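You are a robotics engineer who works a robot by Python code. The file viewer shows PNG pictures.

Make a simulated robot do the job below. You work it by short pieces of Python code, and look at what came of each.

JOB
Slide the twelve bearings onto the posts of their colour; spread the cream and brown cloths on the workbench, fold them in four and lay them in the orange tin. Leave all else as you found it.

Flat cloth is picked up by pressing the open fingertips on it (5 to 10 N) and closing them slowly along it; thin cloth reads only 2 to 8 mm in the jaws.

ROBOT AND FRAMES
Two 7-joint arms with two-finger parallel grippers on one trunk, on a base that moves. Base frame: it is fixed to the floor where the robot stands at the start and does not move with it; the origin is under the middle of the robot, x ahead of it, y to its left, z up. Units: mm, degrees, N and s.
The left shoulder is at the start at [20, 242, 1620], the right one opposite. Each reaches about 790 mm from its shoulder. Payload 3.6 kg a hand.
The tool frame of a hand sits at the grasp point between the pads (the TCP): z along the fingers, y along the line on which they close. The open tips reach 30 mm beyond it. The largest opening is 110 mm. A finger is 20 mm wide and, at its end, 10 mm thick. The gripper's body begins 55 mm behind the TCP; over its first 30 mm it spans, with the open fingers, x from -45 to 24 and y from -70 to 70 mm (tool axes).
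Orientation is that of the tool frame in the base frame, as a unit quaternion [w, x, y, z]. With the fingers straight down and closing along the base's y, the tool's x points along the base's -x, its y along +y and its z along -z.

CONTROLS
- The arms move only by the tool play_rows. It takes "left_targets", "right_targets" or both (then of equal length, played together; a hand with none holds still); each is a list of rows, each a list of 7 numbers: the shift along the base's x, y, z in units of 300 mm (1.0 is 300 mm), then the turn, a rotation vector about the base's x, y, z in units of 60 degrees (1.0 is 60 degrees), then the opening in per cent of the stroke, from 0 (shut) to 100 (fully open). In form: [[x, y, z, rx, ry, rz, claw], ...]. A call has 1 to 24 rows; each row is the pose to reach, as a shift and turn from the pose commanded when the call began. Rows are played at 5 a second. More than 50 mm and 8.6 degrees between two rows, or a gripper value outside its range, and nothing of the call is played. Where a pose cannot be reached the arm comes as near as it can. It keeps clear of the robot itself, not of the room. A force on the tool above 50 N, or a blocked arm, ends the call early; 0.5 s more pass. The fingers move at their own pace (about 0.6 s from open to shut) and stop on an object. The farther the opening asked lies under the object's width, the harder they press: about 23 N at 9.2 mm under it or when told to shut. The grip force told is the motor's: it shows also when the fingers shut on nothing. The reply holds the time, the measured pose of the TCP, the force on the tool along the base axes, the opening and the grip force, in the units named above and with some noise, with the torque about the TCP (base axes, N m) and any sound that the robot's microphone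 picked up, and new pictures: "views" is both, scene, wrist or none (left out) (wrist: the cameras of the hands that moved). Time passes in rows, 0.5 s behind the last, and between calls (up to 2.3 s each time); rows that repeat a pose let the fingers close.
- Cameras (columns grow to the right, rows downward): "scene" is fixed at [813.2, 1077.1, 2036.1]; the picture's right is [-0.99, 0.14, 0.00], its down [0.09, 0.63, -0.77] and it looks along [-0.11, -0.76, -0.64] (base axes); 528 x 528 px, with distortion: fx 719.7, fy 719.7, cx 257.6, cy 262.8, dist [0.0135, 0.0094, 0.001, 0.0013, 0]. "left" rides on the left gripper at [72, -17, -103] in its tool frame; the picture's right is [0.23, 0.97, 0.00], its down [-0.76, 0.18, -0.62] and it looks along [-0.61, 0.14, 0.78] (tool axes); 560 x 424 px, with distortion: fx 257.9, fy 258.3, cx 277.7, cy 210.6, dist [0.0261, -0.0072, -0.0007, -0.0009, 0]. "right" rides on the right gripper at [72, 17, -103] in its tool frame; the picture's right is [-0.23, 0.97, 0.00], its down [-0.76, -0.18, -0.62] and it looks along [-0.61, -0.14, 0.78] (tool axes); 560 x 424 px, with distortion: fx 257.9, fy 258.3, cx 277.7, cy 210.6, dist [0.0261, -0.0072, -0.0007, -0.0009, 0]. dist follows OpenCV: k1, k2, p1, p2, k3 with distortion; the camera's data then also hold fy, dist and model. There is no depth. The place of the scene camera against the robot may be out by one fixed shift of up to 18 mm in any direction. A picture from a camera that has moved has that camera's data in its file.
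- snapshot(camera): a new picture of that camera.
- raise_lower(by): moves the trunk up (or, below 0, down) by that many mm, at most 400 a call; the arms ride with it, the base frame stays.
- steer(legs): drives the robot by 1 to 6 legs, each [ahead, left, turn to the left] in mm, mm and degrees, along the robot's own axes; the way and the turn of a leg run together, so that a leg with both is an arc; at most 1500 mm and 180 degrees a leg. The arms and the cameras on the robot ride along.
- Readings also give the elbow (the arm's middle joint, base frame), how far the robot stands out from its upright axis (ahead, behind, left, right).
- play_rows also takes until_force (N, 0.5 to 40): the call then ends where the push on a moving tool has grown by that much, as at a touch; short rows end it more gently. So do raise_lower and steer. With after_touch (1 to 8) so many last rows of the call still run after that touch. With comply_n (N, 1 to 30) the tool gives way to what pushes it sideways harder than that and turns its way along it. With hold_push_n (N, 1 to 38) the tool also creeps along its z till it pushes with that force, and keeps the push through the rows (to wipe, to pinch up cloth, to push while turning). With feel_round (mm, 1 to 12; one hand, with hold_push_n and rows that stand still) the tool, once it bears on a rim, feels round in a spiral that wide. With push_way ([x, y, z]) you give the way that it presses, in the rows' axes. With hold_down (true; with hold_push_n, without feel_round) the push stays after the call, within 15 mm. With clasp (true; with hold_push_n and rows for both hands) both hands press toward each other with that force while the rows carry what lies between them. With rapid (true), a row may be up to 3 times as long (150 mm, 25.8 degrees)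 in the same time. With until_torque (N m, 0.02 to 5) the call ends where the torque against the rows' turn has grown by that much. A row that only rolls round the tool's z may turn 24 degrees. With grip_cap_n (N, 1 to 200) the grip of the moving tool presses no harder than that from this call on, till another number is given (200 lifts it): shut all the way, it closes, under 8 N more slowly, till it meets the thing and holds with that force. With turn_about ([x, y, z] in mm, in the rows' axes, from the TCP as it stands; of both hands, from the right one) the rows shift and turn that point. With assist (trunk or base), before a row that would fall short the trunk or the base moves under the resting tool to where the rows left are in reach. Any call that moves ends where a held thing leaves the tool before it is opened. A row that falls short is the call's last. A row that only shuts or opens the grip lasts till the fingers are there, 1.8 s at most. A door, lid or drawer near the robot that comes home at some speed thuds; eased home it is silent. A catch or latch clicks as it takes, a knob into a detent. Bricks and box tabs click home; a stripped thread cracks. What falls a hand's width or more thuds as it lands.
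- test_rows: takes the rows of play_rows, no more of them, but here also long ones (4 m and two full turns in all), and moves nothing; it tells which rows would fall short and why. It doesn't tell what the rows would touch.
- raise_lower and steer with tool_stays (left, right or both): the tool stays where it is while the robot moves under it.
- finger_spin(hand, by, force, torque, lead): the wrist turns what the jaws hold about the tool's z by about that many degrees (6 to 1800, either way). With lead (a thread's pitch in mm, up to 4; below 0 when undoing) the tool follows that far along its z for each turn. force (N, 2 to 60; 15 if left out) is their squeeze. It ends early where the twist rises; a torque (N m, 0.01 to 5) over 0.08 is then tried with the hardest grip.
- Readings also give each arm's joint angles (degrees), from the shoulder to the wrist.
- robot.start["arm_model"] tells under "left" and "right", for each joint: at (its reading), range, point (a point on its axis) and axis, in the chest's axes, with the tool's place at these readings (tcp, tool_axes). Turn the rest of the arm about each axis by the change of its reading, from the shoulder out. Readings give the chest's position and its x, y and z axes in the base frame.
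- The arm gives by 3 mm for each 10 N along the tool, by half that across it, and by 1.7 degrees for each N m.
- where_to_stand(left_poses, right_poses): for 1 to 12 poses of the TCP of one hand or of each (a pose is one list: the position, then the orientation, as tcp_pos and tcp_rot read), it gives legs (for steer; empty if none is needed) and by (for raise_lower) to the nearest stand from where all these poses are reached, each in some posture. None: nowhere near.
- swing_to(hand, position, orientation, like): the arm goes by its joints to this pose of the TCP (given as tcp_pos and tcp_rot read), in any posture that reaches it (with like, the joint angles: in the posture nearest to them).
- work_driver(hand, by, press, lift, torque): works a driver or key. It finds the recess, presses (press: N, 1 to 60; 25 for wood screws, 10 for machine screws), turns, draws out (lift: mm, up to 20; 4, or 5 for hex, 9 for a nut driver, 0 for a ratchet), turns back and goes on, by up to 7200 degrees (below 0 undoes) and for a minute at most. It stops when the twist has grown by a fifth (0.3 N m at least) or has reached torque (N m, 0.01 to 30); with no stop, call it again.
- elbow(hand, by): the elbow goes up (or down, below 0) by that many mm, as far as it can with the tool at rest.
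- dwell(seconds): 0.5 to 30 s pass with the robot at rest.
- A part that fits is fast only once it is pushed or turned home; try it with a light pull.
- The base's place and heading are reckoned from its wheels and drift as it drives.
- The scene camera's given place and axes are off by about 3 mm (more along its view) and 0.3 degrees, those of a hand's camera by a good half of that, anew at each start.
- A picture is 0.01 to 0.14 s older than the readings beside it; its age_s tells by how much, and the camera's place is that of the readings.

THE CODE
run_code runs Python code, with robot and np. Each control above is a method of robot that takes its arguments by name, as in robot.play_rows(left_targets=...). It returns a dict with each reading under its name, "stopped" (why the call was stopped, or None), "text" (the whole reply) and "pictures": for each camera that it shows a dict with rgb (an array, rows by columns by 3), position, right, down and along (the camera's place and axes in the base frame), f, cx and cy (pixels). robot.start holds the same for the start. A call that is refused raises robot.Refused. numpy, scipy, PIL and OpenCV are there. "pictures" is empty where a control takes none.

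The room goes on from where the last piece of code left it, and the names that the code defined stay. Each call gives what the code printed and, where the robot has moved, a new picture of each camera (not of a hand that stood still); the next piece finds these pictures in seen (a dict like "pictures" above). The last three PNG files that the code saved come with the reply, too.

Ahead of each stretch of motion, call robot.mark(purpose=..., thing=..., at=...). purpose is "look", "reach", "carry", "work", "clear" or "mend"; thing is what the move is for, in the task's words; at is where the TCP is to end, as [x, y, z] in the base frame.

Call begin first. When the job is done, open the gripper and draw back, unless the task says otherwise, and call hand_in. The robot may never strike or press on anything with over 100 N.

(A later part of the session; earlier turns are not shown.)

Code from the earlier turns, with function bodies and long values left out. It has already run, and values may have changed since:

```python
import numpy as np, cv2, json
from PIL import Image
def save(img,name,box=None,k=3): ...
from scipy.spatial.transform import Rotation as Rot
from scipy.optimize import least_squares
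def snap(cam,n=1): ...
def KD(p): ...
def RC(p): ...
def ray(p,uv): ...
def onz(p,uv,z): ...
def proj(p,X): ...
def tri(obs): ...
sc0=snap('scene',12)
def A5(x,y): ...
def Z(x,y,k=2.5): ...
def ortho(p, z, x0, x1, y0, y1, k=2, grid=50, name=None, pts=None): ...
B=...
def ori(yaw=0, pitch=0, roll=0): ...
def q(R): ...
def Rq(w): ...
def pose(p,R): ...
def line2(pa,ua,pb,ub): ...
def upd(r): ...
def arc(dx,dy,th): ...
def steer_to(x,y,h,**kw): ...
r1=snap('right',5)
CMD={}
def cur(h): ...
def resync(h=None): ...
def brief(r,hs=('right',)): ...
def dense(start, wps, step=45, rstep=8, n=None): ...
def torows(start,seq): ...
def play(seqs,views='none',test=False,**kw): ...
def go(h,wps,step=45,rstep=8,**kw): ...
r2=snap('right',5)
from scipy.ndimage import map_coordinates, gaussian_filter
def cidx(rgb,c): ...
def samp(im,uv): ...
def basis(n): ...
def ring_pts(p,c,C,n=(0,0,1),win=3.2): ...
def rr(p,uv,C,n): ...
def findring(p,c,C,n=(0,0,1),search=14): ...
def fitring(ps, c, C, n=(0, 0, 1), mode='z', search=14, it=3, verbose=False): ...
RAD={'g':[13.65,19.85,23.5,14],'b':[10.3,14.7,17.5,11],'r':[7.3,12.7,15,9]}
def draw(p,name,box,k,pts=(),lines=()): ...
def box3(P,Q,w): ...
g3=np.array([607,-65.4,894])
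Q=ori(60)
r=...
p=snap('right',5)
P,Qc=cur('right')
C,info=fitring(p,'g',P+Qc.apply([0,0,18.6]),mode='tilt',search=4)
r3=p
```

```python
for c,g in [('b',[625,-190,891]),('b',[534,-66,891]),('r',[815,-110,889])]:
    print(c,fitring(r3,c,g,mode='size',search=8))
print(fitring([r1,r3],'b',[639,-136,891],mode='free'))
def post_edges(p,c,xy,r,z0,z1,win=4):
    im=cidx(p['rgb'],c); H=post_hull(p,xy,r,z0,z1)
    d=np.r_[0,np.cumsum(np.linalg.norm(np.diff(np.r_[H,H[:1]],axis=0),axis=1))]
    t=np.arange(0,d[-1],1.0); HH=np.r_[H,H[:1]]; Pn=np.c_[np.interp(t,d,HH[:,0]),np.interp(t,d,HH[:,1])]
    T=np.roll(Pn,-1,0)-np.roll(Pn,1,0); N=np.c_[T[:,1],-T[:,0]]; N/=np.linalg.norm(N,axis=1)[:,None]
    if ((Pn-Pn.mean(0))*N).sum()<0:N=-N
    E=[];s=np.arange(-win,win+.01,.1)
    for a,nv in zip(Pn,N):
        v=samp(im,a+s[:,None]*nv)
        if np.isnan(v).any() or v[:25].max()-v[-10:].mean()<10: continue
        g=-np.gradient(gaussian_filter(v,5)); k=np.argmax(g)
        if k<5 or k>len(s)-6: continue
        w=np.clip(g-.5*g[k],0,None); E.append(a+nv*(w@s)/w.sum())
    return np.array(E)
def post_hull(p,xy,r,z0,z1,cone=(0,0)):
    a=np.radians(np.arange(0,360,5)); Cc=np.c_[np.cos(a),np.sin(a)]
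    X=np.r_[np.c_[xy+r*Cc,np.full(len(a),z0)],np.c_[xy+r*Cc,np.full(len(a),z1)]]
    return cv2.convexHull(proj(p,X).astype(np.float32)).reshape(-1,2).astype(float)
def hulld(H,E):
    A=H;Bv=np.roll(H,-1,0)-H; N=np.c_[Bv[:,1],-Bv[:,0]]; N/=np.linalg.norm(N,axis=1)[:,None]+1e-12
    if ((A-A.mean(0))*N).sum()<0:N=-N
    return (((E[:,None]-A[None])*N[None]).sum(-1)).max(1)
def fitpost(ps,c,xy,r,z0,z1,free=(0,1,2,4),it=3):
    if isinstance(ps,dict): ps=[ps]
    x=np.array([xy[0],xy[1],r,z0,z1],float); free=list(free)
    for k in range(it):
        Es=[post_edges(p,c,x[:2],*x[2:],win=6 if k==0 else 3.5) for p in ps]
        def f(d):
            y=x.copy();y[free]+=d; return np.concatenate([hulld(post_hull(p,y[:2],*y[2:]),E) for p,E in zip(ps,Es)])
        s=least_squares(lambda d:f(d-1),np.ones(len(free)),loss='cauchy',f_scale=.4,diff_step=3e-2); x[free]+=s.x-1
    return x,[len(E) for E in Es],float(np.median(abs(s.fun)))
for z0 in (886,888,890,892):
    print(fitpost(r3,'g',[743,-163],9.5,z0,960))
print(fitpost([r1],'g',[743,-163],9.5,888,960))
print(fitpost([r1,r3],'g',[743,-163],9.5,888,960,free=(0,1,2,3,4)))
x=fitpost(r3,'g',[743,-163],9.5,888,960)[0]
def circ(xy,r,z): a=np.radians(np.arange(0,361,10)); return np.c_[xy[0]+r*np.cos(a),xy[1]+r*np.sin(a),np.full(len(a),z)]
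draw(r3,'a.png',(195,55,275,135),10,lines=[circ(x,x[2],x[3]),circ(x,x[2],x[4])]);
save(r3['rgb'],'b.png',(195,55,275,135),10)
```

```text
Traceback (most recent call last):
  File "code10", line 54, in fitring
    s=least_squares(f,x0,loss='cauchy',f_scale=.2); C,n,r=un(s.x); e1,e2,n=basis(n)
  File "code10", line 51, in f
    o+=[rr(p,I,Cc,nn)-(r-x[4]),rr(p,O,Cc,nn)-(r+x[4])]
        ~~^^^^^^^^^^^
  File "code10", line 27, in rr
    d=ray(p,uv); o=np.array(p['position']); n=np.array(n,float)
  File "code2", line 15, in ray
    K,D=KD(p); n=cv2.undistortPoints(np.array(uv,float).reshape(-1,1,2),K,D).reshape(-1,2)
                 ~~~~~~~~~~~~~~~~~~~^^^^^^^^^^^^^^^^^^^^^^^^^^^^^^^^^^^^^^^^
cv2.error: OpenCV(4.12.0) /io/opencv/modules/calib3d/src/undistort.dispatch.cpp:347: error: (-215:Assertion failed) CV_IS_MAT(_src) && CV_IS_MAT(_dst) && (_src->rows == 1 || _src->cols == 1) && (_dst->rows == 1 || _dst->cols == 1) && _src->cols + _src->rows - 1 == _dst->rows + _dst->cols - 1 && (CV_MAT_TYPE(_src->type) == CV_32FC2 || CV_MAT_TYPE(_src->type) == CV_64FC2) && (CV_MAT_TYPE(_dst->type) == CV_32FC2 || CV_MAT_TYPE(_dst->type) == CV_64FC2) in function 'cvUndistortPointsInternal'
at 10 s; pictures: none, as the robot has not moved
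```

```python
for c,uv,z in [('b',Z(942,141),891),('b',Z(1306,216),891),('r',Z(504,413),889)]:
    print(c,fitring(r3,c,onz(r3,uv,z),mode='size',search=4))
print(fitring([r1,r3],'b',[639,-136,891],mode='free'))
def post_hull(p,xy,r,z0,z1):
    a=np.radians(np.arange(0,360,5)); Cc=np.c_[np.cos(a),np.sin(a)]
    X=np.r_[np.c_[xy+r*Cc,np.full(len(a),z0)],np.c_[xy+r*Cc,np.full(len(a),z1)]]
    uv=proj(p,X); return uv[cv2.convexHull(uv.astype(np.float32),returnPoints=False).ravel()]
def post_edges(p,c,xy,r,z0,z1,win=4):
    im=cidx(p['rgb'],c); H=post_hull(p,xy,r,z0,z1)
    d=np.r_[0,np.cumsum(np.linalg.norm(np.diff(np.r_[H,H[:1]],axis=0),axis=1))]
    t=np.arange(0,d[-1],1.0); HH=np.r_[H,H[:1]]; Pn=np.c_[np.interp(t,d,HH[:,0]),np.interp(t,d,HH[:,1])]
    T=np.roll(Pn,-1,0)-np.roll(Pn,1,0); N=np.c_[T[:,1],-T[:,0]]; N/=np.linalg.norm(N,axis=1)[:,None]
    if ((Pn-Pn.mean(0))*N).sum()<0:N=-N
    E=[];s=np.arange(-win,win+.01,.1)
    for a,nv in zip(Pn,N):
        v=samp(im,a+s[:,None]*nv)
        if np.isnan(v).any() or v[:25].max()-v[-10:].mean()<10: continue
        g=-np.gradient(gaussian_filter(v,5)); k=np.argmax(g)
        if k<5 or k>len(s)-6: continue
        w=np.clip(g-.5*g[k],0,None); E.append(a+nv*(w@s)/w.sum())
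    return np.array(E)
def hulld(H,E):
    A=H;Bv=np.roll(H,-1,0)-H; N=np.c_[Bv[:,1],-Bv[:,0]]; N/=np.linalg.norm(N,axis=1)[:,None]+1e-12
    if ((A-A.mean(0))*N).sum()<0:N=-N
    return (((E[:,None]-A[None])*N[None]).sum(-1)).max(1)
def fitpost(ps,c,xy,r,z0,z1,free=(0,1,2,4),it=4):
    if isinstance(ps,dict): ps=[ps]
    x=np.array([xy[0],xy[1],r,z0,z1],float); free=list(free)
    for k in range(it):
        Es=[post_edges(p,c,x[:2],*x[2:],win=6 if k==0 else 3.5) for p in ps]
        def f(d):
            y=x.copy();y[free]+=d; return np.concatenate([hulld(post_hull(p,y[:2],*y[2:]),E) for p,E in zip(ps,Es)])
        s=least_squares(lambda d:f(d-1),np.ones(len(free)),loss='cauchy',f_scale=.4,diff_step=3e-2); x[free]+=s.x-1
    return x,[len(E) for E in Es],round(float(np.median(abs(s.fun))),3)
for z0 in (886,888,890,892):
    print(fitpost(r3,'g',[743,-163],9.5,z0,960))
print(fitpost([r1],'g',[743,-163],9.5,888,960))
print(fitpost([r1,r3],'g',[743,-163],9.5,888,960,free=(0,1,2,3,4)))
x=fitpost(r3,'g',[743,-163],9.5,888,960)[0]
def circ(xy,r,z): a=np.radians(np.arange(0,361,10)); return np.c_[xy[0]+r*np.cos(a),xy[1]+r*np.sin(a),np.full(len(a),z)]
draw(r3,'a.png',(195,55,275,135),10,lines=[circ(x,x[2],x[3]),circ(x,x[2],x[4])]);
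save(r3['rgb'],'b.png',(195,55,275,135),10)
```

```text
b (array([ 639.51, -136.11,  891.77]), {'rm': 12.5, 'hw': np.float64(2.19), 'n': [60], 'res': 0.026, 'nrm': array([0., 0., 1.])})
b (array([534.48, -67.16, 891.28]), {'rm': 12.5, 'hw': np.float64(2.22), 'n': [60], 'res': 0.035, 'nrm': array([0., 0., 1.])})
r (array([ 816.36, -110.15,  888.78]), {'rm': 10.0, 'hw': np.float64(2.58), 'n': [60], 'res': 0.058, 'nrm': array([0., 0., 1.])})
(array([ 639.55, -135.93,  891.52]), {'rm': np.float64(12.48), 'hw': np.float64(2.27), 'n': [60, 60], 'res': 0.127, 'nrm': array([0., 0., 1.])})
(array([ 744.89, -160.06,    9.94,  886.  ,  950.25]), [144], 0.121)
(array([ 744.47, -160.37,    9.85,  888.  ,  951.7 ]), [144], 0.12)
(array([ 744.05, -160.68,    9.77,  890.  ,  953.16]), [144], 0.12)
(array([ 743.64, -161.  ,    9.68,  892.  ,  954.61]), [144], 0.12)
(array([ 746.81, -164.71,    9.55,  888.  ,  955.17]), [132], 0.205)
(array([ 742.4 , -161.95,    9.37,  895.6 ,  959.2 ]), [130, 146], 0.17)
at 10 s; pictures: a.png, b.png
```

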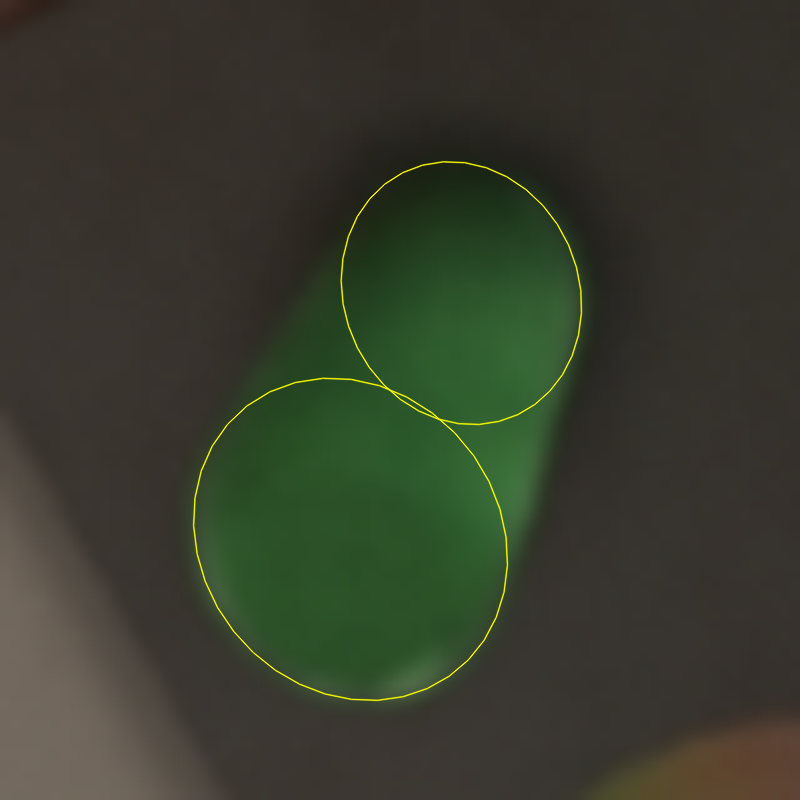

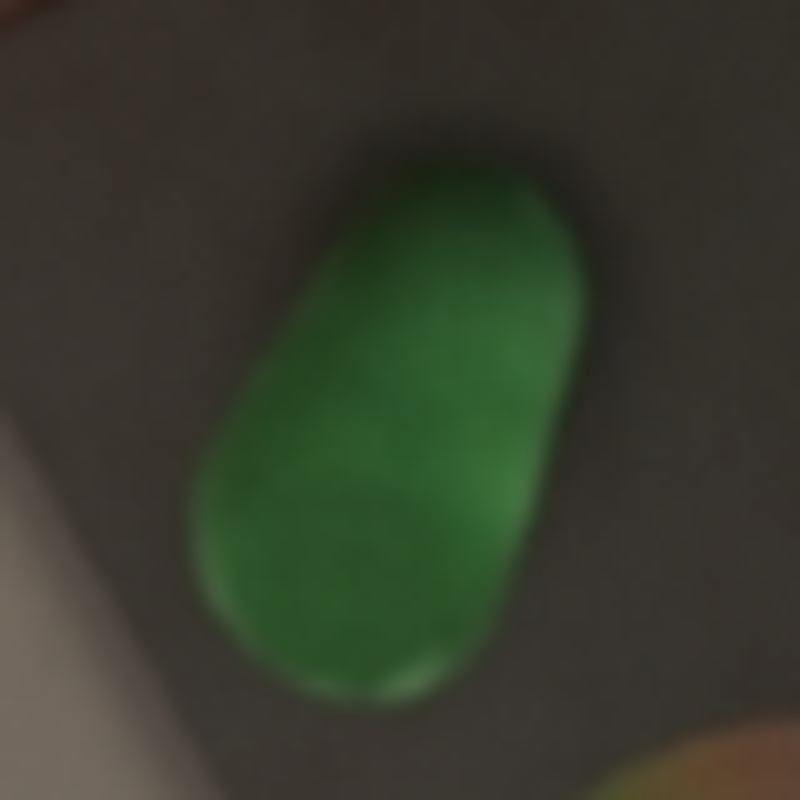

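```python
POST={'g':np.array([742.6,-161.8])}
off=Qc.apply([0.11,0.27,18.96]); T=POST['g']-off[:2]
Q=ori(80)
r=go('right',[([T[0]-2,T[1]+4,1010],Q,None),([*T,1001],Q,None)]); brief(r)
r=go('right',[([*T,985],Q,None,4),([*T,918],Q,None,5)],until_force=7); brief(r)
p=snap('right',3); save(p['rgb'],'a.png',(150,60,410,260),5)
```

```text
t=10.7 stop=None
 right pos [743.0, -161.4, 1000.6] F [-0.4, 0.1, -1.5] M [-0.01, -0.05, -0.01] w 46.0 gf 23.2
   j [-3.3, 32.6, 7.8, 87.7, 66.8, -107.3, -17.3] elbow [482.0, -284.1, 1223.0] 
  chest [213.2, 31.2, 1484.7] ["right joints allow a turn about the tool's z of: [300.0, -160.0]"]
t=14.8 stop=stopped in row 18 (right hand): the force on the tool changed by as much as was asked; the commanded pose now lies on the row's line, as far along as the tool got
 right pos [743.0, -162.0, 928.0] F [1.6, -2.6, -1.3] M [-0.1, -0.08, 0.0] w 46.0 gf 23.2
   j [0.8, 29.7, 2.7, 71.4, 57.0, -89.9, -28.9] elbow [488.2, -260.0, 1213.9] 
  chest [212.9, 30.5, 1484.6] ["right joints allow a turn about the tool's z of: [300.0, -150.0]", "stopped in row 18 (right hand): the force on the tool changed by as much as was asked; the commanded pose now lies on the row's line, as far along as the tool got"]
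at 15 s; pictures: scene, right, a.png
```

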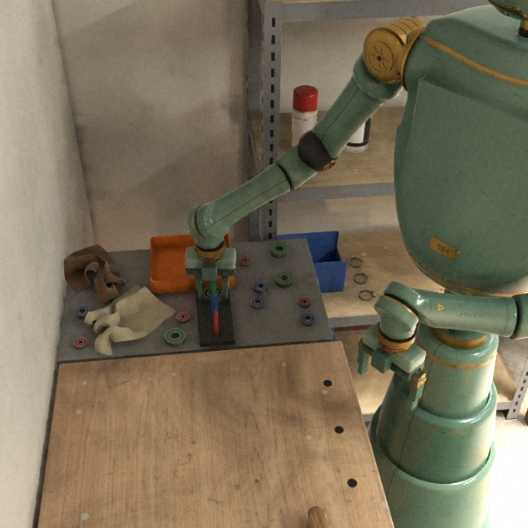

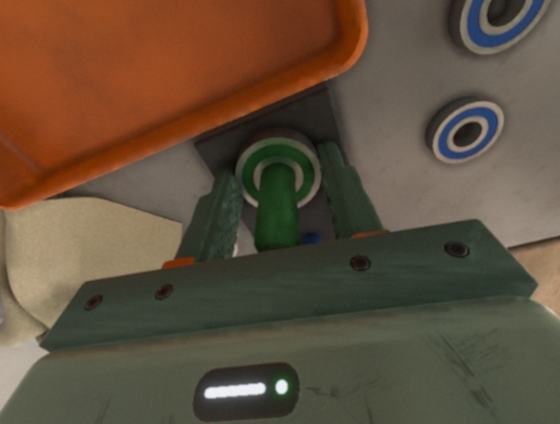

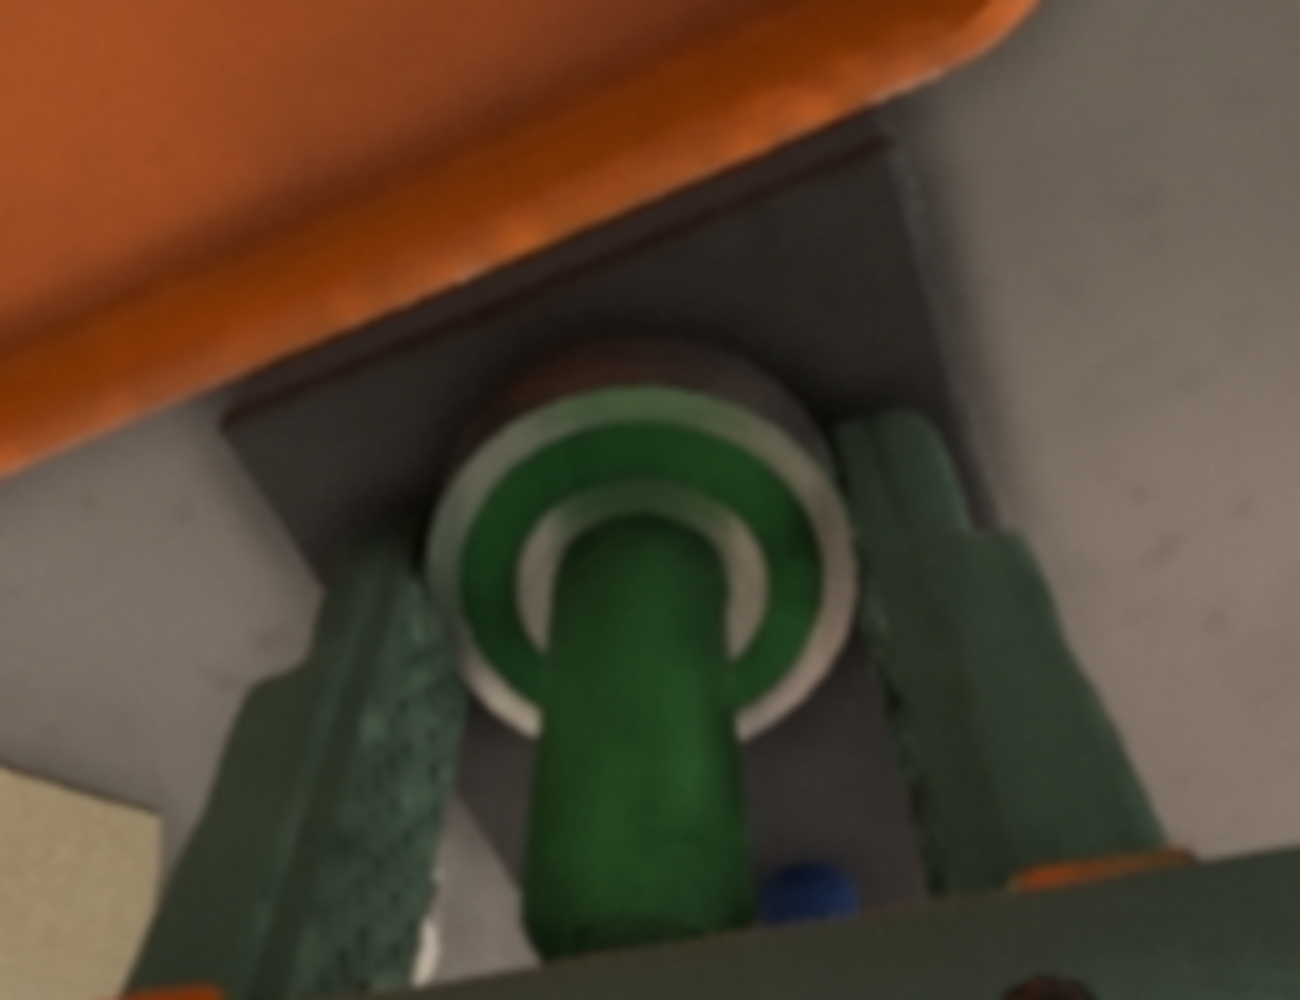

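```python
known={'g3':[607,-65.4,894.2],'b2':[639.5,-136.1,891.3],'b3':[534.5,-67.2,891.3],'r3':[816.4,-110.2,889]}
known['g4']=fitring(r1,'g',onz(r1,Z(516,547),894),search=4)[0]; known['b1']=fitring(r1,'b',onz(r1,Z(262,32),891.3),search=4)[0]
known['r2']=fitring(r3,'r',onz(r3,Z(1345,5),889),search=5)[0]
HZ={'g':894.2,'b':891.3,'r':889.}
D=np.array([np.array(v)-onz(sc0,B[k],v[2]) for k,v in known.items()]); print(dict(zip(known,D)))
SOFF=D.mean(0); 
def fixs(p): p=dict(p); p['position']=np.array(p['position'])+SOFF; return p
sc0f=fixs(sc0)
BP={k:np.array(known.get(k,onz(sc0f,B[k],HZ[k[0]]))) for k in B}; print(BP)
def ony(p,uv,y): d=ray(p,uv); return p['position']+d*(y-p['position'][1])/d[1]
print('upright',ony(sc0f,Z(658,300),-405),ony(sc0f,Z(698,300),-405),'shelf',ony(sc0f,Z(695,473),-405),ony(sc0f,Z(695,500),-405))
robot.mark(purpose='clear',thing='green bearing',at=[743,-162,1002])
r=go('right',[(None,None,58)]); 
p=snap('right',3); print(fitring(p,'g',[742.6,-161.8,906],mode='size',search=4))
robot.mark(purpose='reach',thing='green bearing',at=[*BP['g2'][:2],913.5])
g=BP['g2']
r=go('right',[([743,-162,1003],None,58),([690,-175,1008],ori(72),62),([g[0]+25,g[1]+5,985],ori(55),62),([g[0],g[1],950],ori(50),62)]); brief(r)
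p=snap('right',3); C,info=fitring(p,'g',g,mode='size'); print(C,info); rg2=p
```

```text
{'g3': array([-0.52,  6.57,  0.  ]), 'b2': array([0.51, 6.46, 0.  ]), 'b3': array([-1.02,  5.36,  0.  ]), 'r3': array([1.48, 9.27, 0.  ]), 'g4': array([ 0.82, 10.22,  0.  ]), 'b1': array([1.25, 6.26, 0.  ]), 'r2': array([0.06, 5.18, 0.  ])}
{'g1': array([ 558.35, -321.74,  894.2 ]), 'g2': array([ 565.03, -207.74,  894.2 ]), 'g3': array([607. , -65.4, 894.2]), 'g4': array([837.36, -47.61, 894.  ]), 'b1': array([ 626.23, -190.31,  891.3 ]), 'b2': array([ 639.5, -136.1,  891.3]), 'b3': array([534.5, -67.2, 891.3]), 'b4': array([1043.15, -162.09,  891.3 ]), 'r1': array([ 649.79, -292.08,  889.  ]), 'r2': array([ 530.74, -125.13,  889.  ]), 'r3': array([ 816.4, -110.2,  889. ]), 'r4': array([1044.03,  -65.12,  889.  ])}
upright [ 588.62 -405.   1215.31] [ 550.68 -405.   1212.36] shelf [ 549.96 -405.   1017.63] [ 549.36 -405.    984.55]
(array([ 742.77, -162.98,  909.88]), {'rm': 16.75, 'hw': np.float64(2.83), 'n': [31], 'res': 0.053, 'nrm': array([0., 0., 1.])})
t=17.5 stop=None
 right pos [564.7, -206.5, 950.1] F [-0.1, 0.1, 0.2] M [-0.01, -0.03, 0.0] w 61.2 gf 0.1
   j [-34.3, 17.0, 16.7, 108.3, 51.9, -93.6, 3.8] elbow [312.0, -318.2, 1226.1] 
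  chest [213.2, 30.6, 1484.8] ["right joints allow a turn about the tool's z of: [80.0, -220.0]"]
[ 565.38 -210.3   894.98] {'rm': 16.75, 'hw': np.float64(2.94), 'n': [60], 'res': 0.057, 'nrm': array([0., 0., 1.])}
at 17 s; pictures: scene, right
```

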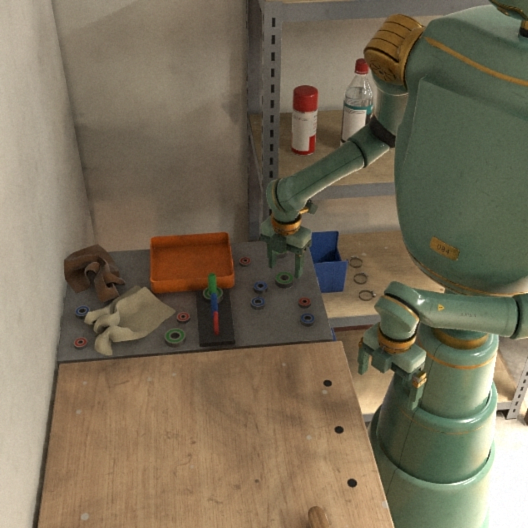

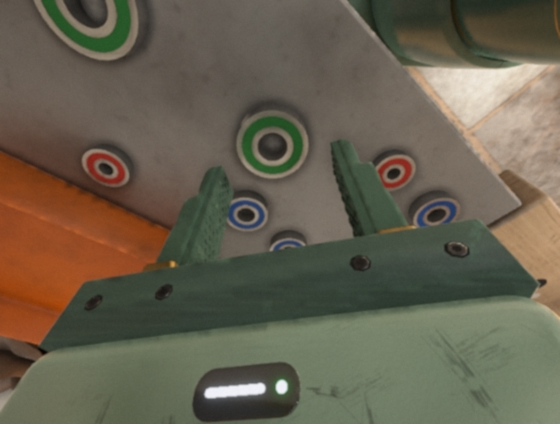

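```python
PL=895.; NST={'g':1,'b':0,'r':0}; OPEN={'g':62,'b':50,'r':45}; NAME={'g':'green','b':'blue','r':'red'}
POST['g']=np.array([742.8,-162.1])
HELD={}
def grasp(c,C,Q,tip=2.8):
    H=RAD[c][3]; z=C[2]-H+30+tip
    r=go('right',[([C[0],C[1],z+20],Q,OPEN[c]),([C[0],C[1],z+5],Q,None),([C[0],C[1],z],Q,None)])
    if r['stopped'] or abs(r['right_force'][2])>4: brief(r); raise Exception('touch')
    r=go('right',[(None,None,2*RAD[c][2]-12)])
    p=snap('right',3); P,Qc=cur('right'); C2,info=fitring(p,c,C,mode='size',search=5)
    HELD['off']=Qc.inv().apply(C2-P); HELD['c']=c
    print('grip',r['right_width'],r['right_gripper_force'],r['right_force'],'in tool',HELD['off'],info['n'],info['res'])
    return p
def tcp_for(c,Q,zbot,xy=None):
    xy=POST[c] if xy is None else xy
    return np.r_[xy,zbot+RAD[c][3]]-Q.apply(HELD['off'])
def carry(c,Q,via=None,ztop=968):
    P,Q0,w=CMD['right']; T=tcp_for(c,Q,ztop); zc=T[2]+8
    robot.mark(purpose='carry',thing='%s bearing to the %s post'%(NAME[c],NAME[c]),at=[float(a) for a in tcp_for(c,Q,PL+NST[c]*RAD[c][3])])
    rv=(Q*Q0.inv()).as_rotvec(); Qt=lambda t:Rot.from_rotvec(rv*t)*Q0
    d=T-P; d[2]=0; L=np.linalg.norm(d); u=d/L
    at=lambda s,z: np.r_[(P+u*s)[:2],z]
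    wps=via or [(at(0,P[2]+25),Qt(0),None),(at(.12*L,zc-30),Qt(.2),None),(at(.35*L,zc),Qt(.5),None)]
    wps=wps+[(at(L-12,zc-1),Q,None),(at(L-1,T[2]+2),Q,None),(T,Q,None)]
    r=go('right',wps); brief(r); return r
def slide(c,Q,f=7):
    T=tcp_for(c,Q,PL+NST[c]*RAD[c][3]); P=CMD['right'][0]
    T[:2]=P[:2]
    r=go('right',[(T+[0,0,.5],Q,None,5)],until_force=f); brief(r)
    P,Qc=cur('right'); print('left to go',round(P[2]-T[2],1)); return P[2]-T[2]
grasp('g',C,ori(50))
BP['g1'],i1=fitring(rg2,'g',BP['g1'],search=8); BP['r1'],i2=fitring(rg2,'r',BP['r1'],search=8); print(BP['g1'],i1,BP['r1'],i2)
carry('g',ori(80)); slide('g',ori(80))
```

```text
grip 46.0 23.0 [0.3, -0.7, 1.2] in tool [ 1.04  0.07 18.71] [60] 0.124
[ 560.84 -323.07  894.2 ] {'rm': np.float64(16.8), 'hw': np.float64(2.99), 'n': [31], 'res': 0.032, 'nrm': array([0., 0., 1.])} [ 652.12 -292.67  889.  ] {'rm': np.float64(9.98), 'hw': np.float64(2.4), 'n': [60], 'res': 0.05, 'nrm': array([0., 0., 1.])}
t=21.3 stop=None
 right pos [743.2, -160.1, 1000.5] F [-0.7, 0.0, -1.3] M [0.01, -0.11, 0.0] w 46.0 gf 23.1
   j [-3.0, 33.8, 6.2, 87.4, 68.1, -106.8, -16.9] elbow [486.0, -286.9, 1226.0] 
  chest [213.3, 30.6, 1484.5] ["right joints allow a turn about the tool's z of: [300.0, -160.0]"]
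t=24.1 stop=None
 right pos [743.3, -161.3, 942.1] F [1.0, -3.4, 0.3] M [-0.05, 0.07, 0.0] w 46.0 gf 23.1
   j [0.0, 31.2, 2.4, 74.7, 59.9, -93.2, -26.3] elbow [489.0, -268.0, 1218.0] 
  chest [213.4, 30.2, 1484.5] ["right joints allow a turn about the tool's z of: [300.0, -150.0]"]
left to go 0.4
at 24 s; pictures: scene, right
```

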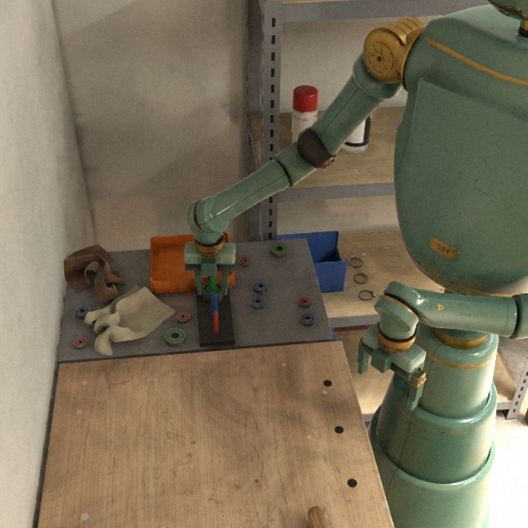

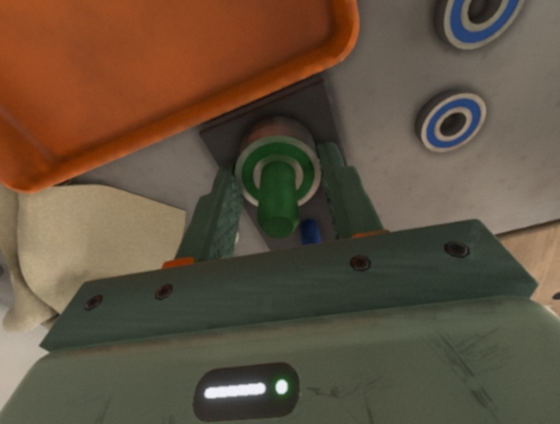

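```python
POST['g']=np.array([742.9,-162.5])
def release(c):
    P,Q,w=CMD['right']
    robot.mark(purpose='clear',thing=NAME[c]+' bearing',at=[float(P[0]),float(P[1]),1002.])
    r=go('right',[(None,None,2*RAD[c][2]+10)]); NST[c]+=1
def toward(c,g,Q,zh=950,zc=1003,w=None,extra=[]):
    P,Q0,w0=CMD['right']; g=np.array(g,float)
    robot.mark(purpose='reach',thing=NAME[c]+' bearing',at=[float(g[0]),float(g[1]),913.])
    rv=(Q*Q0.inv()).as_rotvec(); Qt=lambda t:Rot.from_rotvec(rv*t)*Q0
    d=g-P; d[2]=0; L=np.linalg.norm(d); u=d/L; at=lambda s,z: np.r_[(P+u*s)[:2],z]
    w=w or OPEN[c]
    r=go('right',[(at(0,zc-3),Q0,None),(at(min(35,.35*L),zc+5),Qt(.25),w),(at(max(L-35,.7*L),max(zh,zc-15)),Qt(.8),w),(at(L,zh),Q,w)]); brief(r); return r
release('g')
toward('g',[572,-300,0],ori(45),zh=965)
p=snap('right',3); print(fitring(p,'g',BP['g1'],mode='size'))
s=fixs(snap('scene',6)); P,Q=cur('right')
bx=lambda x0,x1,y,z:P+Q.apply([[x0,-y,z],[x1,-y,z],[x1,y,z],[x0,y,z],[x0,-y,z]])
draw(s,'a.png',(230,110,400,300),6,pts=[p['position']],lines=[bx(-45,24,70,-55),bx(-45,24,70,-85)]);
```

```text
t=27.3 stop=None
 right pos [571.4, -299.6, 965.4] F [0.6, -0.2, 0.5] M [0.03, 0.08, 0.01] w 63.2 gf 0.0
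   j [-40.5, 19.0, 30.4, 104.9, 61.0, -90.4, -5.6] elbow [301.1, -346.9, 1248.9] 
  chest [213.1, 30.6, 1484.7] ["right joints allow a turn about the tool's z of: [130.0, -210.0]"]
(array([ 561.34, -323.69,  895.14]), {'rm': 16.75, 'hw': np.float64(3.04), 'n': [60], 'res': 0.044, 'nrm': array([0., 0., 1.])})
at 27 s; pictures: scene, right, a.png
```

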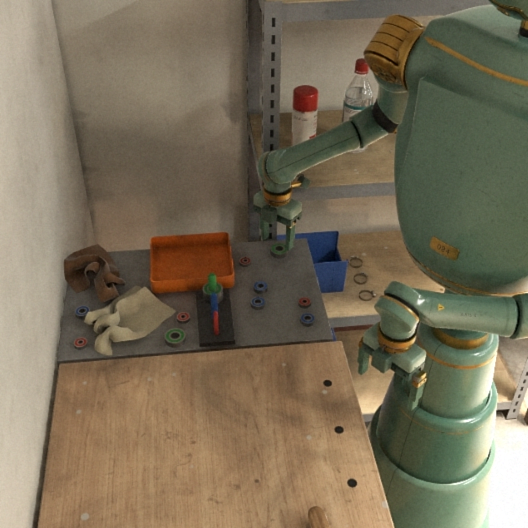

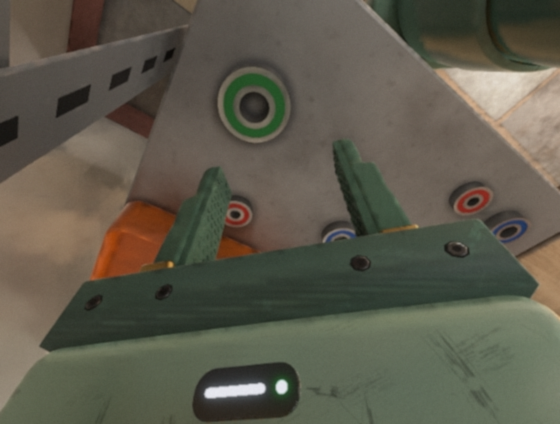

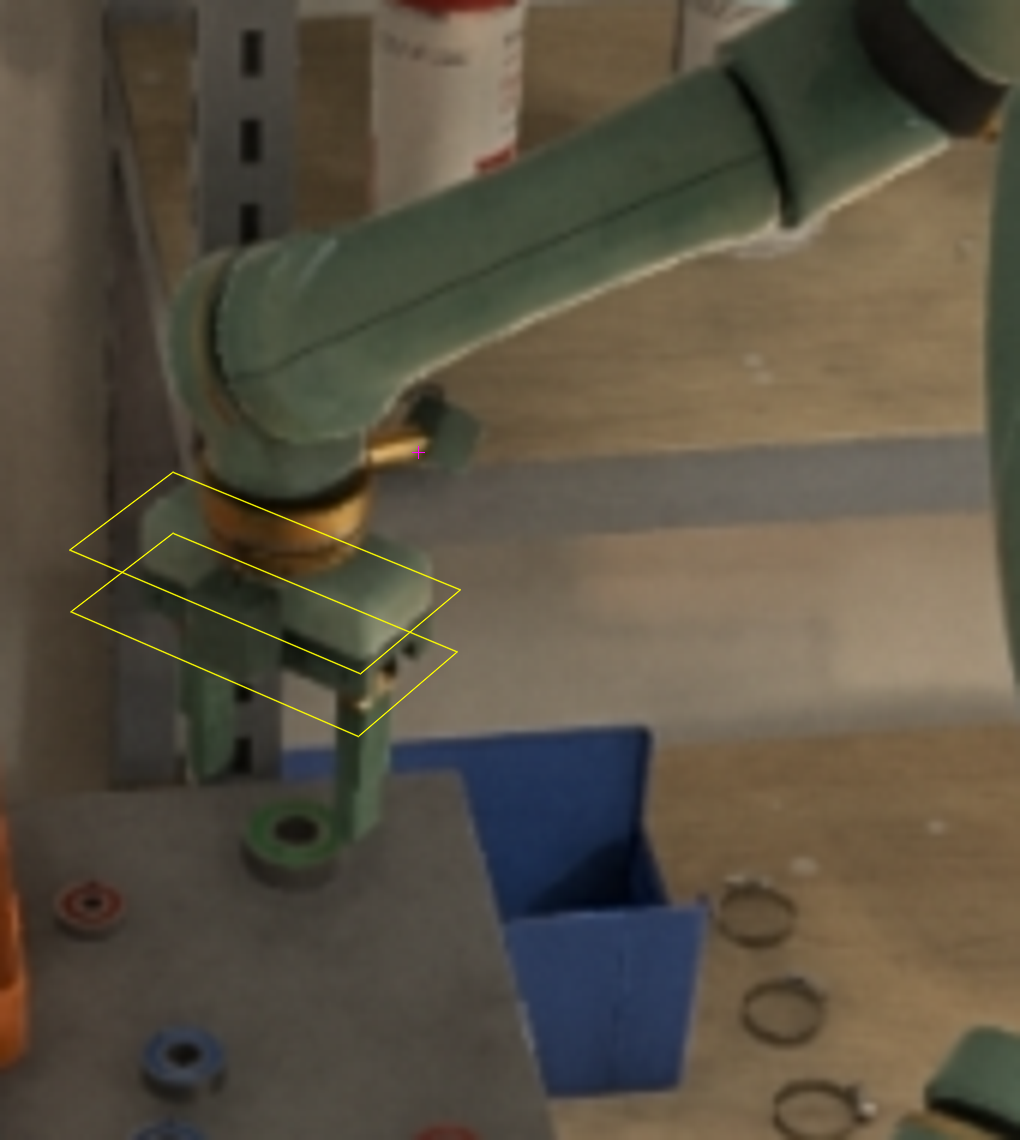

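```python
print(line2(p,[(0,132),(170,55)],sc0f,[Z(682,180),Z(678,500)]))
print(onz(p,(187,28),880),onz(p,(170,70),880),onz(p,(132,197),880))
print(p['position'])
```

```text
[[ 569.87 -390.93 1340.03]
 [ 570.04 -386.13  999.58]]
[ 547.53 -377.36  880.  ] [ 574.55 -379.05  880.  ] [ 691.29 -376.02  880.  ]
[ 508.6 -339.8 1068. ]
at 27 s; pictures: none, as the robot has not moved
```

```python
def grasp_tcp(c,C,Q,tip=2.5,inset=4.5):
    H=RAD[c][3]; ax=Q.apply([1,0,0]); s=-np.sign(ax[2]) if abs(ax[2])>.05 else 0
    if s==0: return np.array([C[0],C[1],C[2]-H+30+tip])
    h=-s*np.r_[ax[:2],0]; h/=np.linalg.norm(h)
    return np.array([C[0],C[1],C[2]-H+tip])-inset*h-Q.apply([s*10,0,30])
def grasp(c,C,Q,tip=2.5,pre=None,inset=4.5):
    T=grasp_tcp(c,C,Q,tip,inset)
    r=go('right',(pre or [])+[(T+[0,0,20],Q,OPEN[c]),(T+[0,0,5],Q,None),(T,Q,None)])
    if r['stopped'] or abs(r['right_force'][2])>4: brief(r); raise Exception('touch')
    r=go('right',[(None,None,2*RAD[c][2]-12)])
    p=snap('right',3); P,Qc=cur('right'); C2,info=fitring(p,c,C,mode='size',search=5)
    HELD['off']=Qc.inv().apply(C2-P); HELD['c']=c
    print('grip',r['right_width'],r['right_gripper_force'],r['right_force'],'at',C2,'in tool',HELD['off'],info['n'],info['res'],'elbow',r['right_elbow'])
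    return p
C=np.array([561.2,-323.5,894.8]); Q=ori(70,-25); T=grasp_tcp('g',C,Q); print(T)
wps=[([571,-288,960],ori(62,-18),62),(T+[2,8,35],Q,62)]
go('right',wps+[(T,Q,62)],test=True)
r=go('right',wps); brief(r)
p=snap('right',3); C,info=fitring(p,'g',C,mode='size'); print(C,info,p['position'])
```

```text
[ 563.98 -315.87  914.72]
TEST 7 every row is in reach
t=29.0 stop=None
 right pos [566.0, -307.3, 950.1] F [0.1, 0.3, 0.0] M [-0.02, 0.02, 0.0] w 63.2 gf 0.1
   j [-33.1, 27.5, 12.2, 99.6, 51.2, -110.1, -2.5] elbow [356.9, -349.2, 1241.0] 
  chest [213.3, 30.6, 1484.7] ["right joints allow a turn about the tool's z of: [130.0, -190.0]"]
[ 560.38 -323.55  894.34] {'rm': 16.75, 'hw': np.float64(3.02), 'n': [60], 'res': 0.046, 'nrm': array([0., 0., 1.])} [ 543.2 -322.7 1074.1]
at 29 s; pictures: scene, right
```

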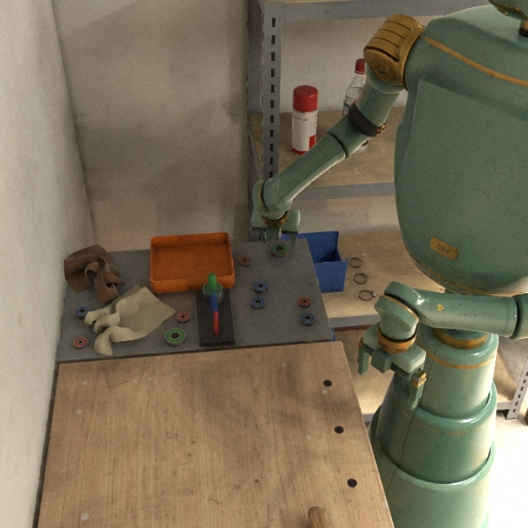

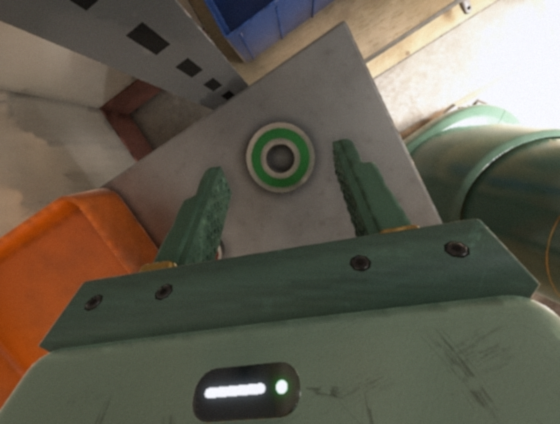

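```python
grasp('g',C,Q)
Q2=ori(80,-25); P=CMD['right'][0]
carry('g',Q2,via=[(P+[2,6,25],Q,None),(P+[20,30,70],Q,None),(P+[70,75,96],ori(75,-25),None)])
p=snap('right',4); P,Qc=cur('right'); Cb,info=fitring(p,'g',P+Qc.apply(HELD['off']),mode='tilt',search=3); print(Cb,info,Qc.inv().apply(Cb-P))
draw(p,'a.png',(220,115,340,235),8,lines=[circ(POST['g'],9.5,960),circ(Cb,10,Cb[2]-14)]);
```

```text
grip 46.4 22.5 [-0.1, 0.2, 0.6] at [ 560.4  -323.51  894.39] in tool [-0.28 -0.07 21.51] [60] 0.046 elbow [364.9, -342.0, 1235.1]
t=32.9 stop=None
 right pos [744.9, -152.7, 1001.3] F [-0.2, 0.1, -0.9] M [0.0, -0.03, 0.02] w 46.4 gf 22.9
   j [9.7, 26.4, -2.6, 78.0, 56.5, -131.7, -0.6] elbow [512.1, -220.0, 1213.9] 
  chest [213.4, 30.6, 1485.0] ["right joints allow a turn about the tool's z of: [250.0, -180.0]"]
[ 743.22 -161.29  981.55] {'rm': 16.75, 'hw': np.float64(2.98), 'n': [60], 'res': 0.04, 'nrm': array([ 0.02, -0.05,  1.  ])} [-0.3   0.08 21.6 ]
at 33 s; pictures: scene, right, a.png
```

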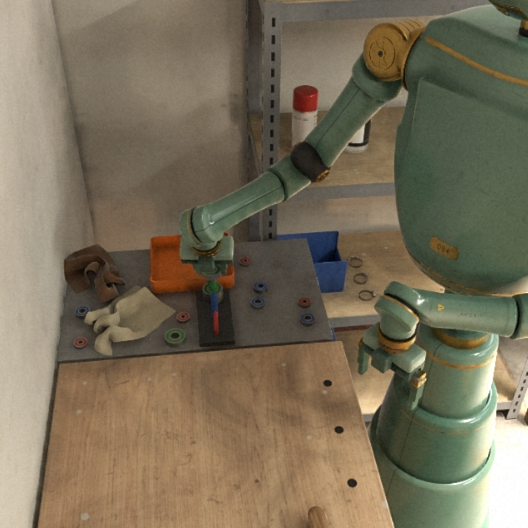

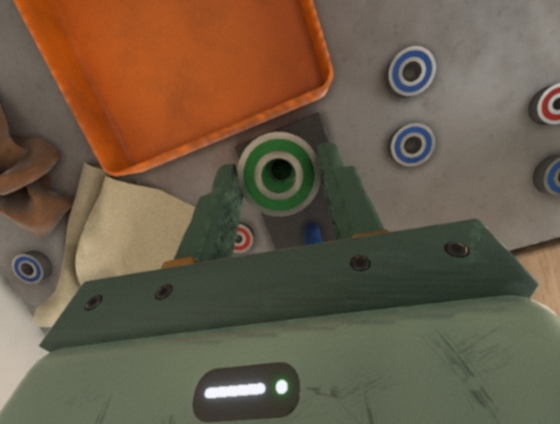

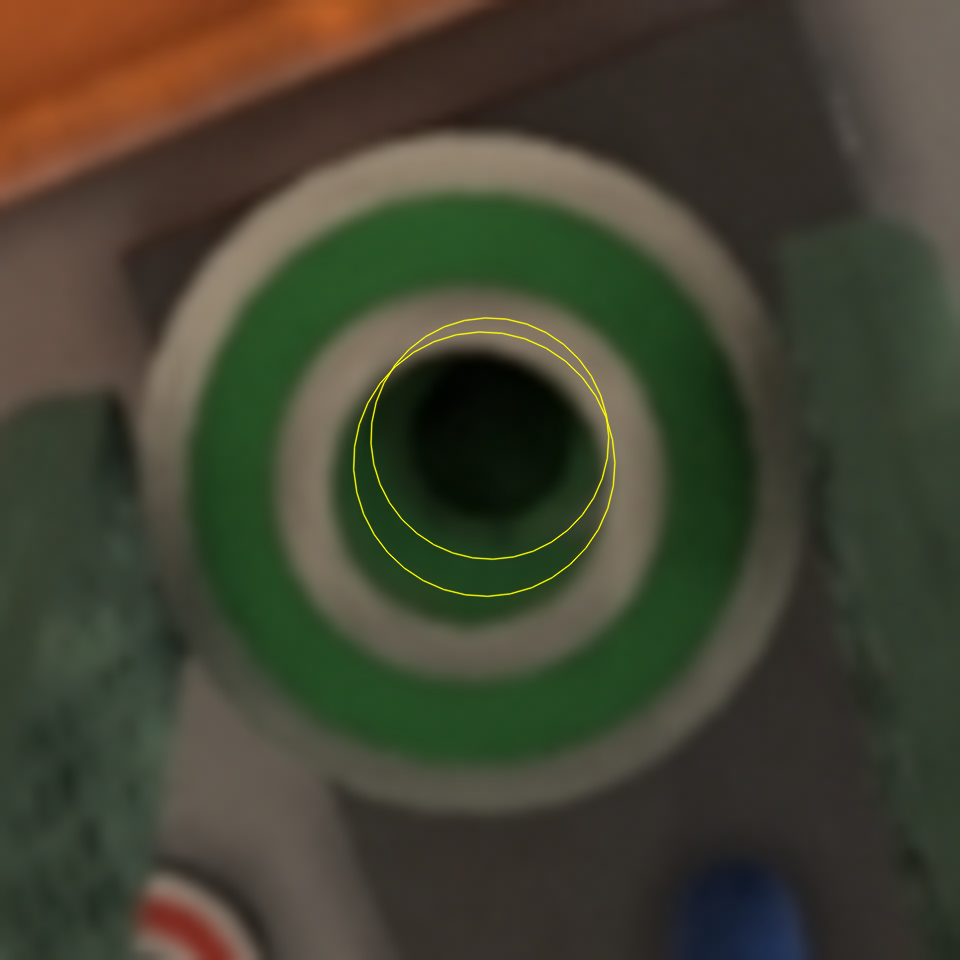

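```python
left=slide('g',Q2)
```

```text
t=35.1 stop=None
 right pos [744.4, -153.5, 957.4] F [-1.9, -2.4, 0.1] M [-0.07, 0.05, -0.01] w 46.4 gf 23.3
   j [12.0, 26.9, -8.5, 67.4, 50.1, -117.1, -6.4] elbow [520.0, -214.0, 1215.9] 
  chest [213.1, 30.4, 1485.0] ["right joints allow a turn about the tool's z of: [240.0, -170.0]"]
left to go 0.8
at 35 s; pictures: scene, right
```

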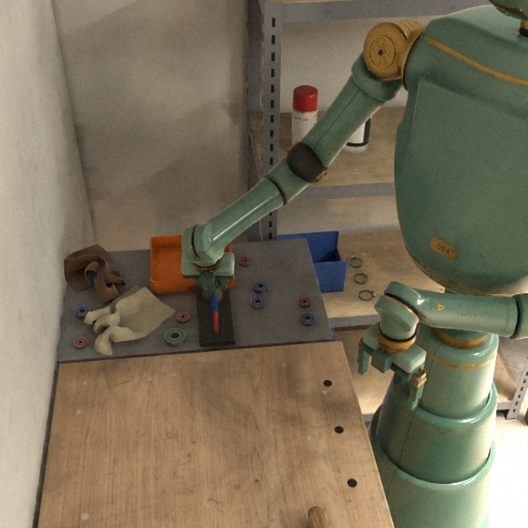

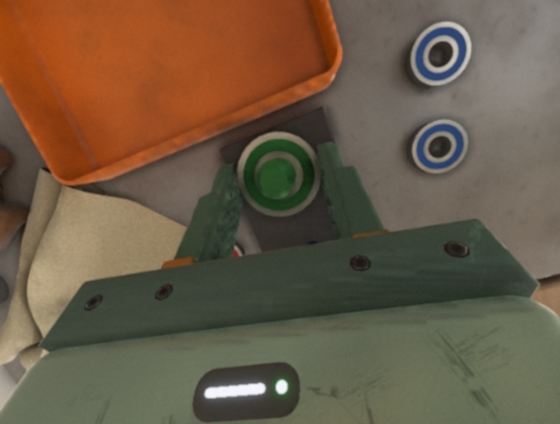

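```python
release('g')
g=BP['r1']; Q=ori(20)
toward('r',g+[-3,3,0],Q,zh=965)
p=snap('right',3); C,info=fitring(p,'r',g,mode='size',search=6); print(C,info); C2,info=fitring(p,'r',g,search=6); print(C2,info)
```

```text
t=38.6 stop=None
 right pos [649.4, -289.2, 964.8] F [1.0, -0.3, 0.7] M [0.02, 0.13, 0.01] w 44.9 gf 0.1
   j [-22.5, 18.5, 35.0, 93.7, 59.8, -102.2, 15.9] elbow [365.1, -299.1, 1208.2] 
  chest [213.4, 30.8, 1485.0] ["right joints allow a turn about the tool's z of: [270.0, -210.0]"]
[ 652.69 -293.68  889.54] {'rm': 10.0, 'hw': np.float64(2.34), 'n': [60], 'res': 0.037, 'nrm': array([0., 0., 1.])}
[ 652.92 -293.66  889.  ] {'rm': np.float64(10.03), 'hw': np.float64(2.34), 'n': [60], 'res': 0.037, 'nrm': array([0., 0., 1.])}
at 39 s; pictures: scene, right
```

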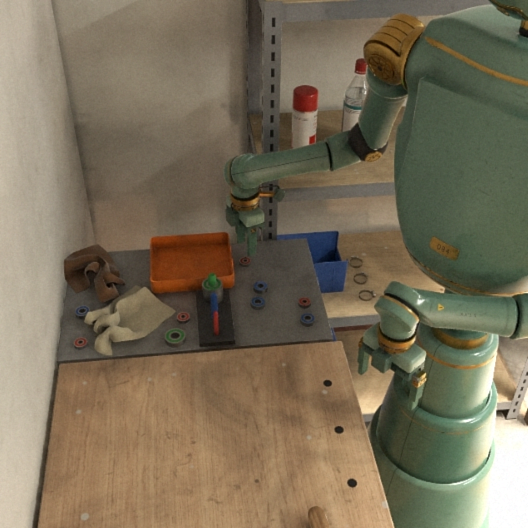

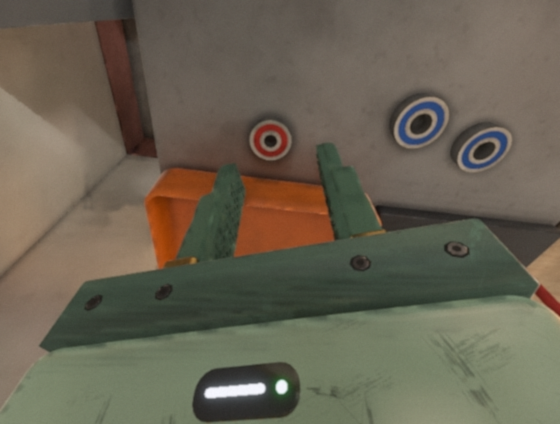

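```python
print('red r1',fitpost([r1],'r',[744.5,-41],4.5,895.5,960,free=(0,1,2,4)))
print('red r1+r3',fitpost([r1,r3],'r',[744.5,-41],4.5,895.5,960,free=(0,1,2,4)))
print('green r1',fitpost([r1],'g',[743,-162],9.5,895.5,960,free=(0,1,2,4)))
print('blue r1',fitpost([r1],'b',[744,-97],7,895.5,960,free=(0,1)))
xr=fitpost([r1,r3],'r',[744.5,-41],4.5,895.5,960,free=(0,1,2,4))[0]
xb=fitpost([r1],'b',[744,-97],7,895.5,960,free=(0,1))[0]
draw(r1,'a.png',(150,130,250,230),9,lines=[circ(x,x[2],x[k]) for x in(xr,xb) for k in(3,4)]);
POST['r']=xr[:2].copy(); POST['b']=xb[:2].copy()
grasp('r',C2*.5+C*.5,ori(15),tip=2.0)
Q=ori(45); carry('r',Q,ztop=970)
p=snap('right',4); P,Qc=cur('right'); Cb,info=fitring(p,'r',P+Qc.apply(HELD['off']),mode='size',search=3); print(Cb,info,Qc.inv().apply(Cb-P))
draw(p,'b.png',(180,90,340,235),7,lines=[circ(POST['r'],4.5,895.5),circ(POST['r'],4.5,920),circ(POST['b'],7,895.5),circ(POST['b'],7,960)]); rr1=p
```

```text
red r1 (array([745.17, -40.44,   4.46, 895.5 , 958.69]), [81], 0.208)
red r1+r3 (array([744.36, -40.18,   3.99, 895.5 , 961.82]), [82, 88], 0.36)
green r1 (array([ 742.13, -161.83,    9.31,  895.5 ,  961.03]), [132], 0.205)
blue r1 (array([743.81, -96.46,   7.  , 895.5 , 960.  ]), [76], 0.18)
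grip 28.5 23.3 [0.6, -0.5, 1.4] at [ 651.77 -293.41  890.7 ] in tool [ 1.51  0.37 21.5 ] [60] 0.089 elbow [381.0, -285.9, 1202.0]
t=42.9 stop=None
 right pos [746.6, -38.2, 1000.4] F [0.5, -0.4, 0.0] M [0.04, 0.08, 0.0] w 28.5 gf 22.9
   j [11.0, 16.1, 4.8, 82.4, 53.9, -116.0, 23.0] elbow [491.0, -175.0, 1196.0] 
  chest [213.4, 30.9, 1484.7] ["right joints allow a turn about the tool's z of: [140.0, -210.0]"]
[745.51 -39.14 978.84] {'rm': 10.0, 'hw': np.float64(2.1), 'n': [60], 'res': 0.101, 'nrm': array([0., 0., 1.])} [ 1.48 -0.01 21.55]
at 43 s; pictures: scene, right, a.png, b.png
```

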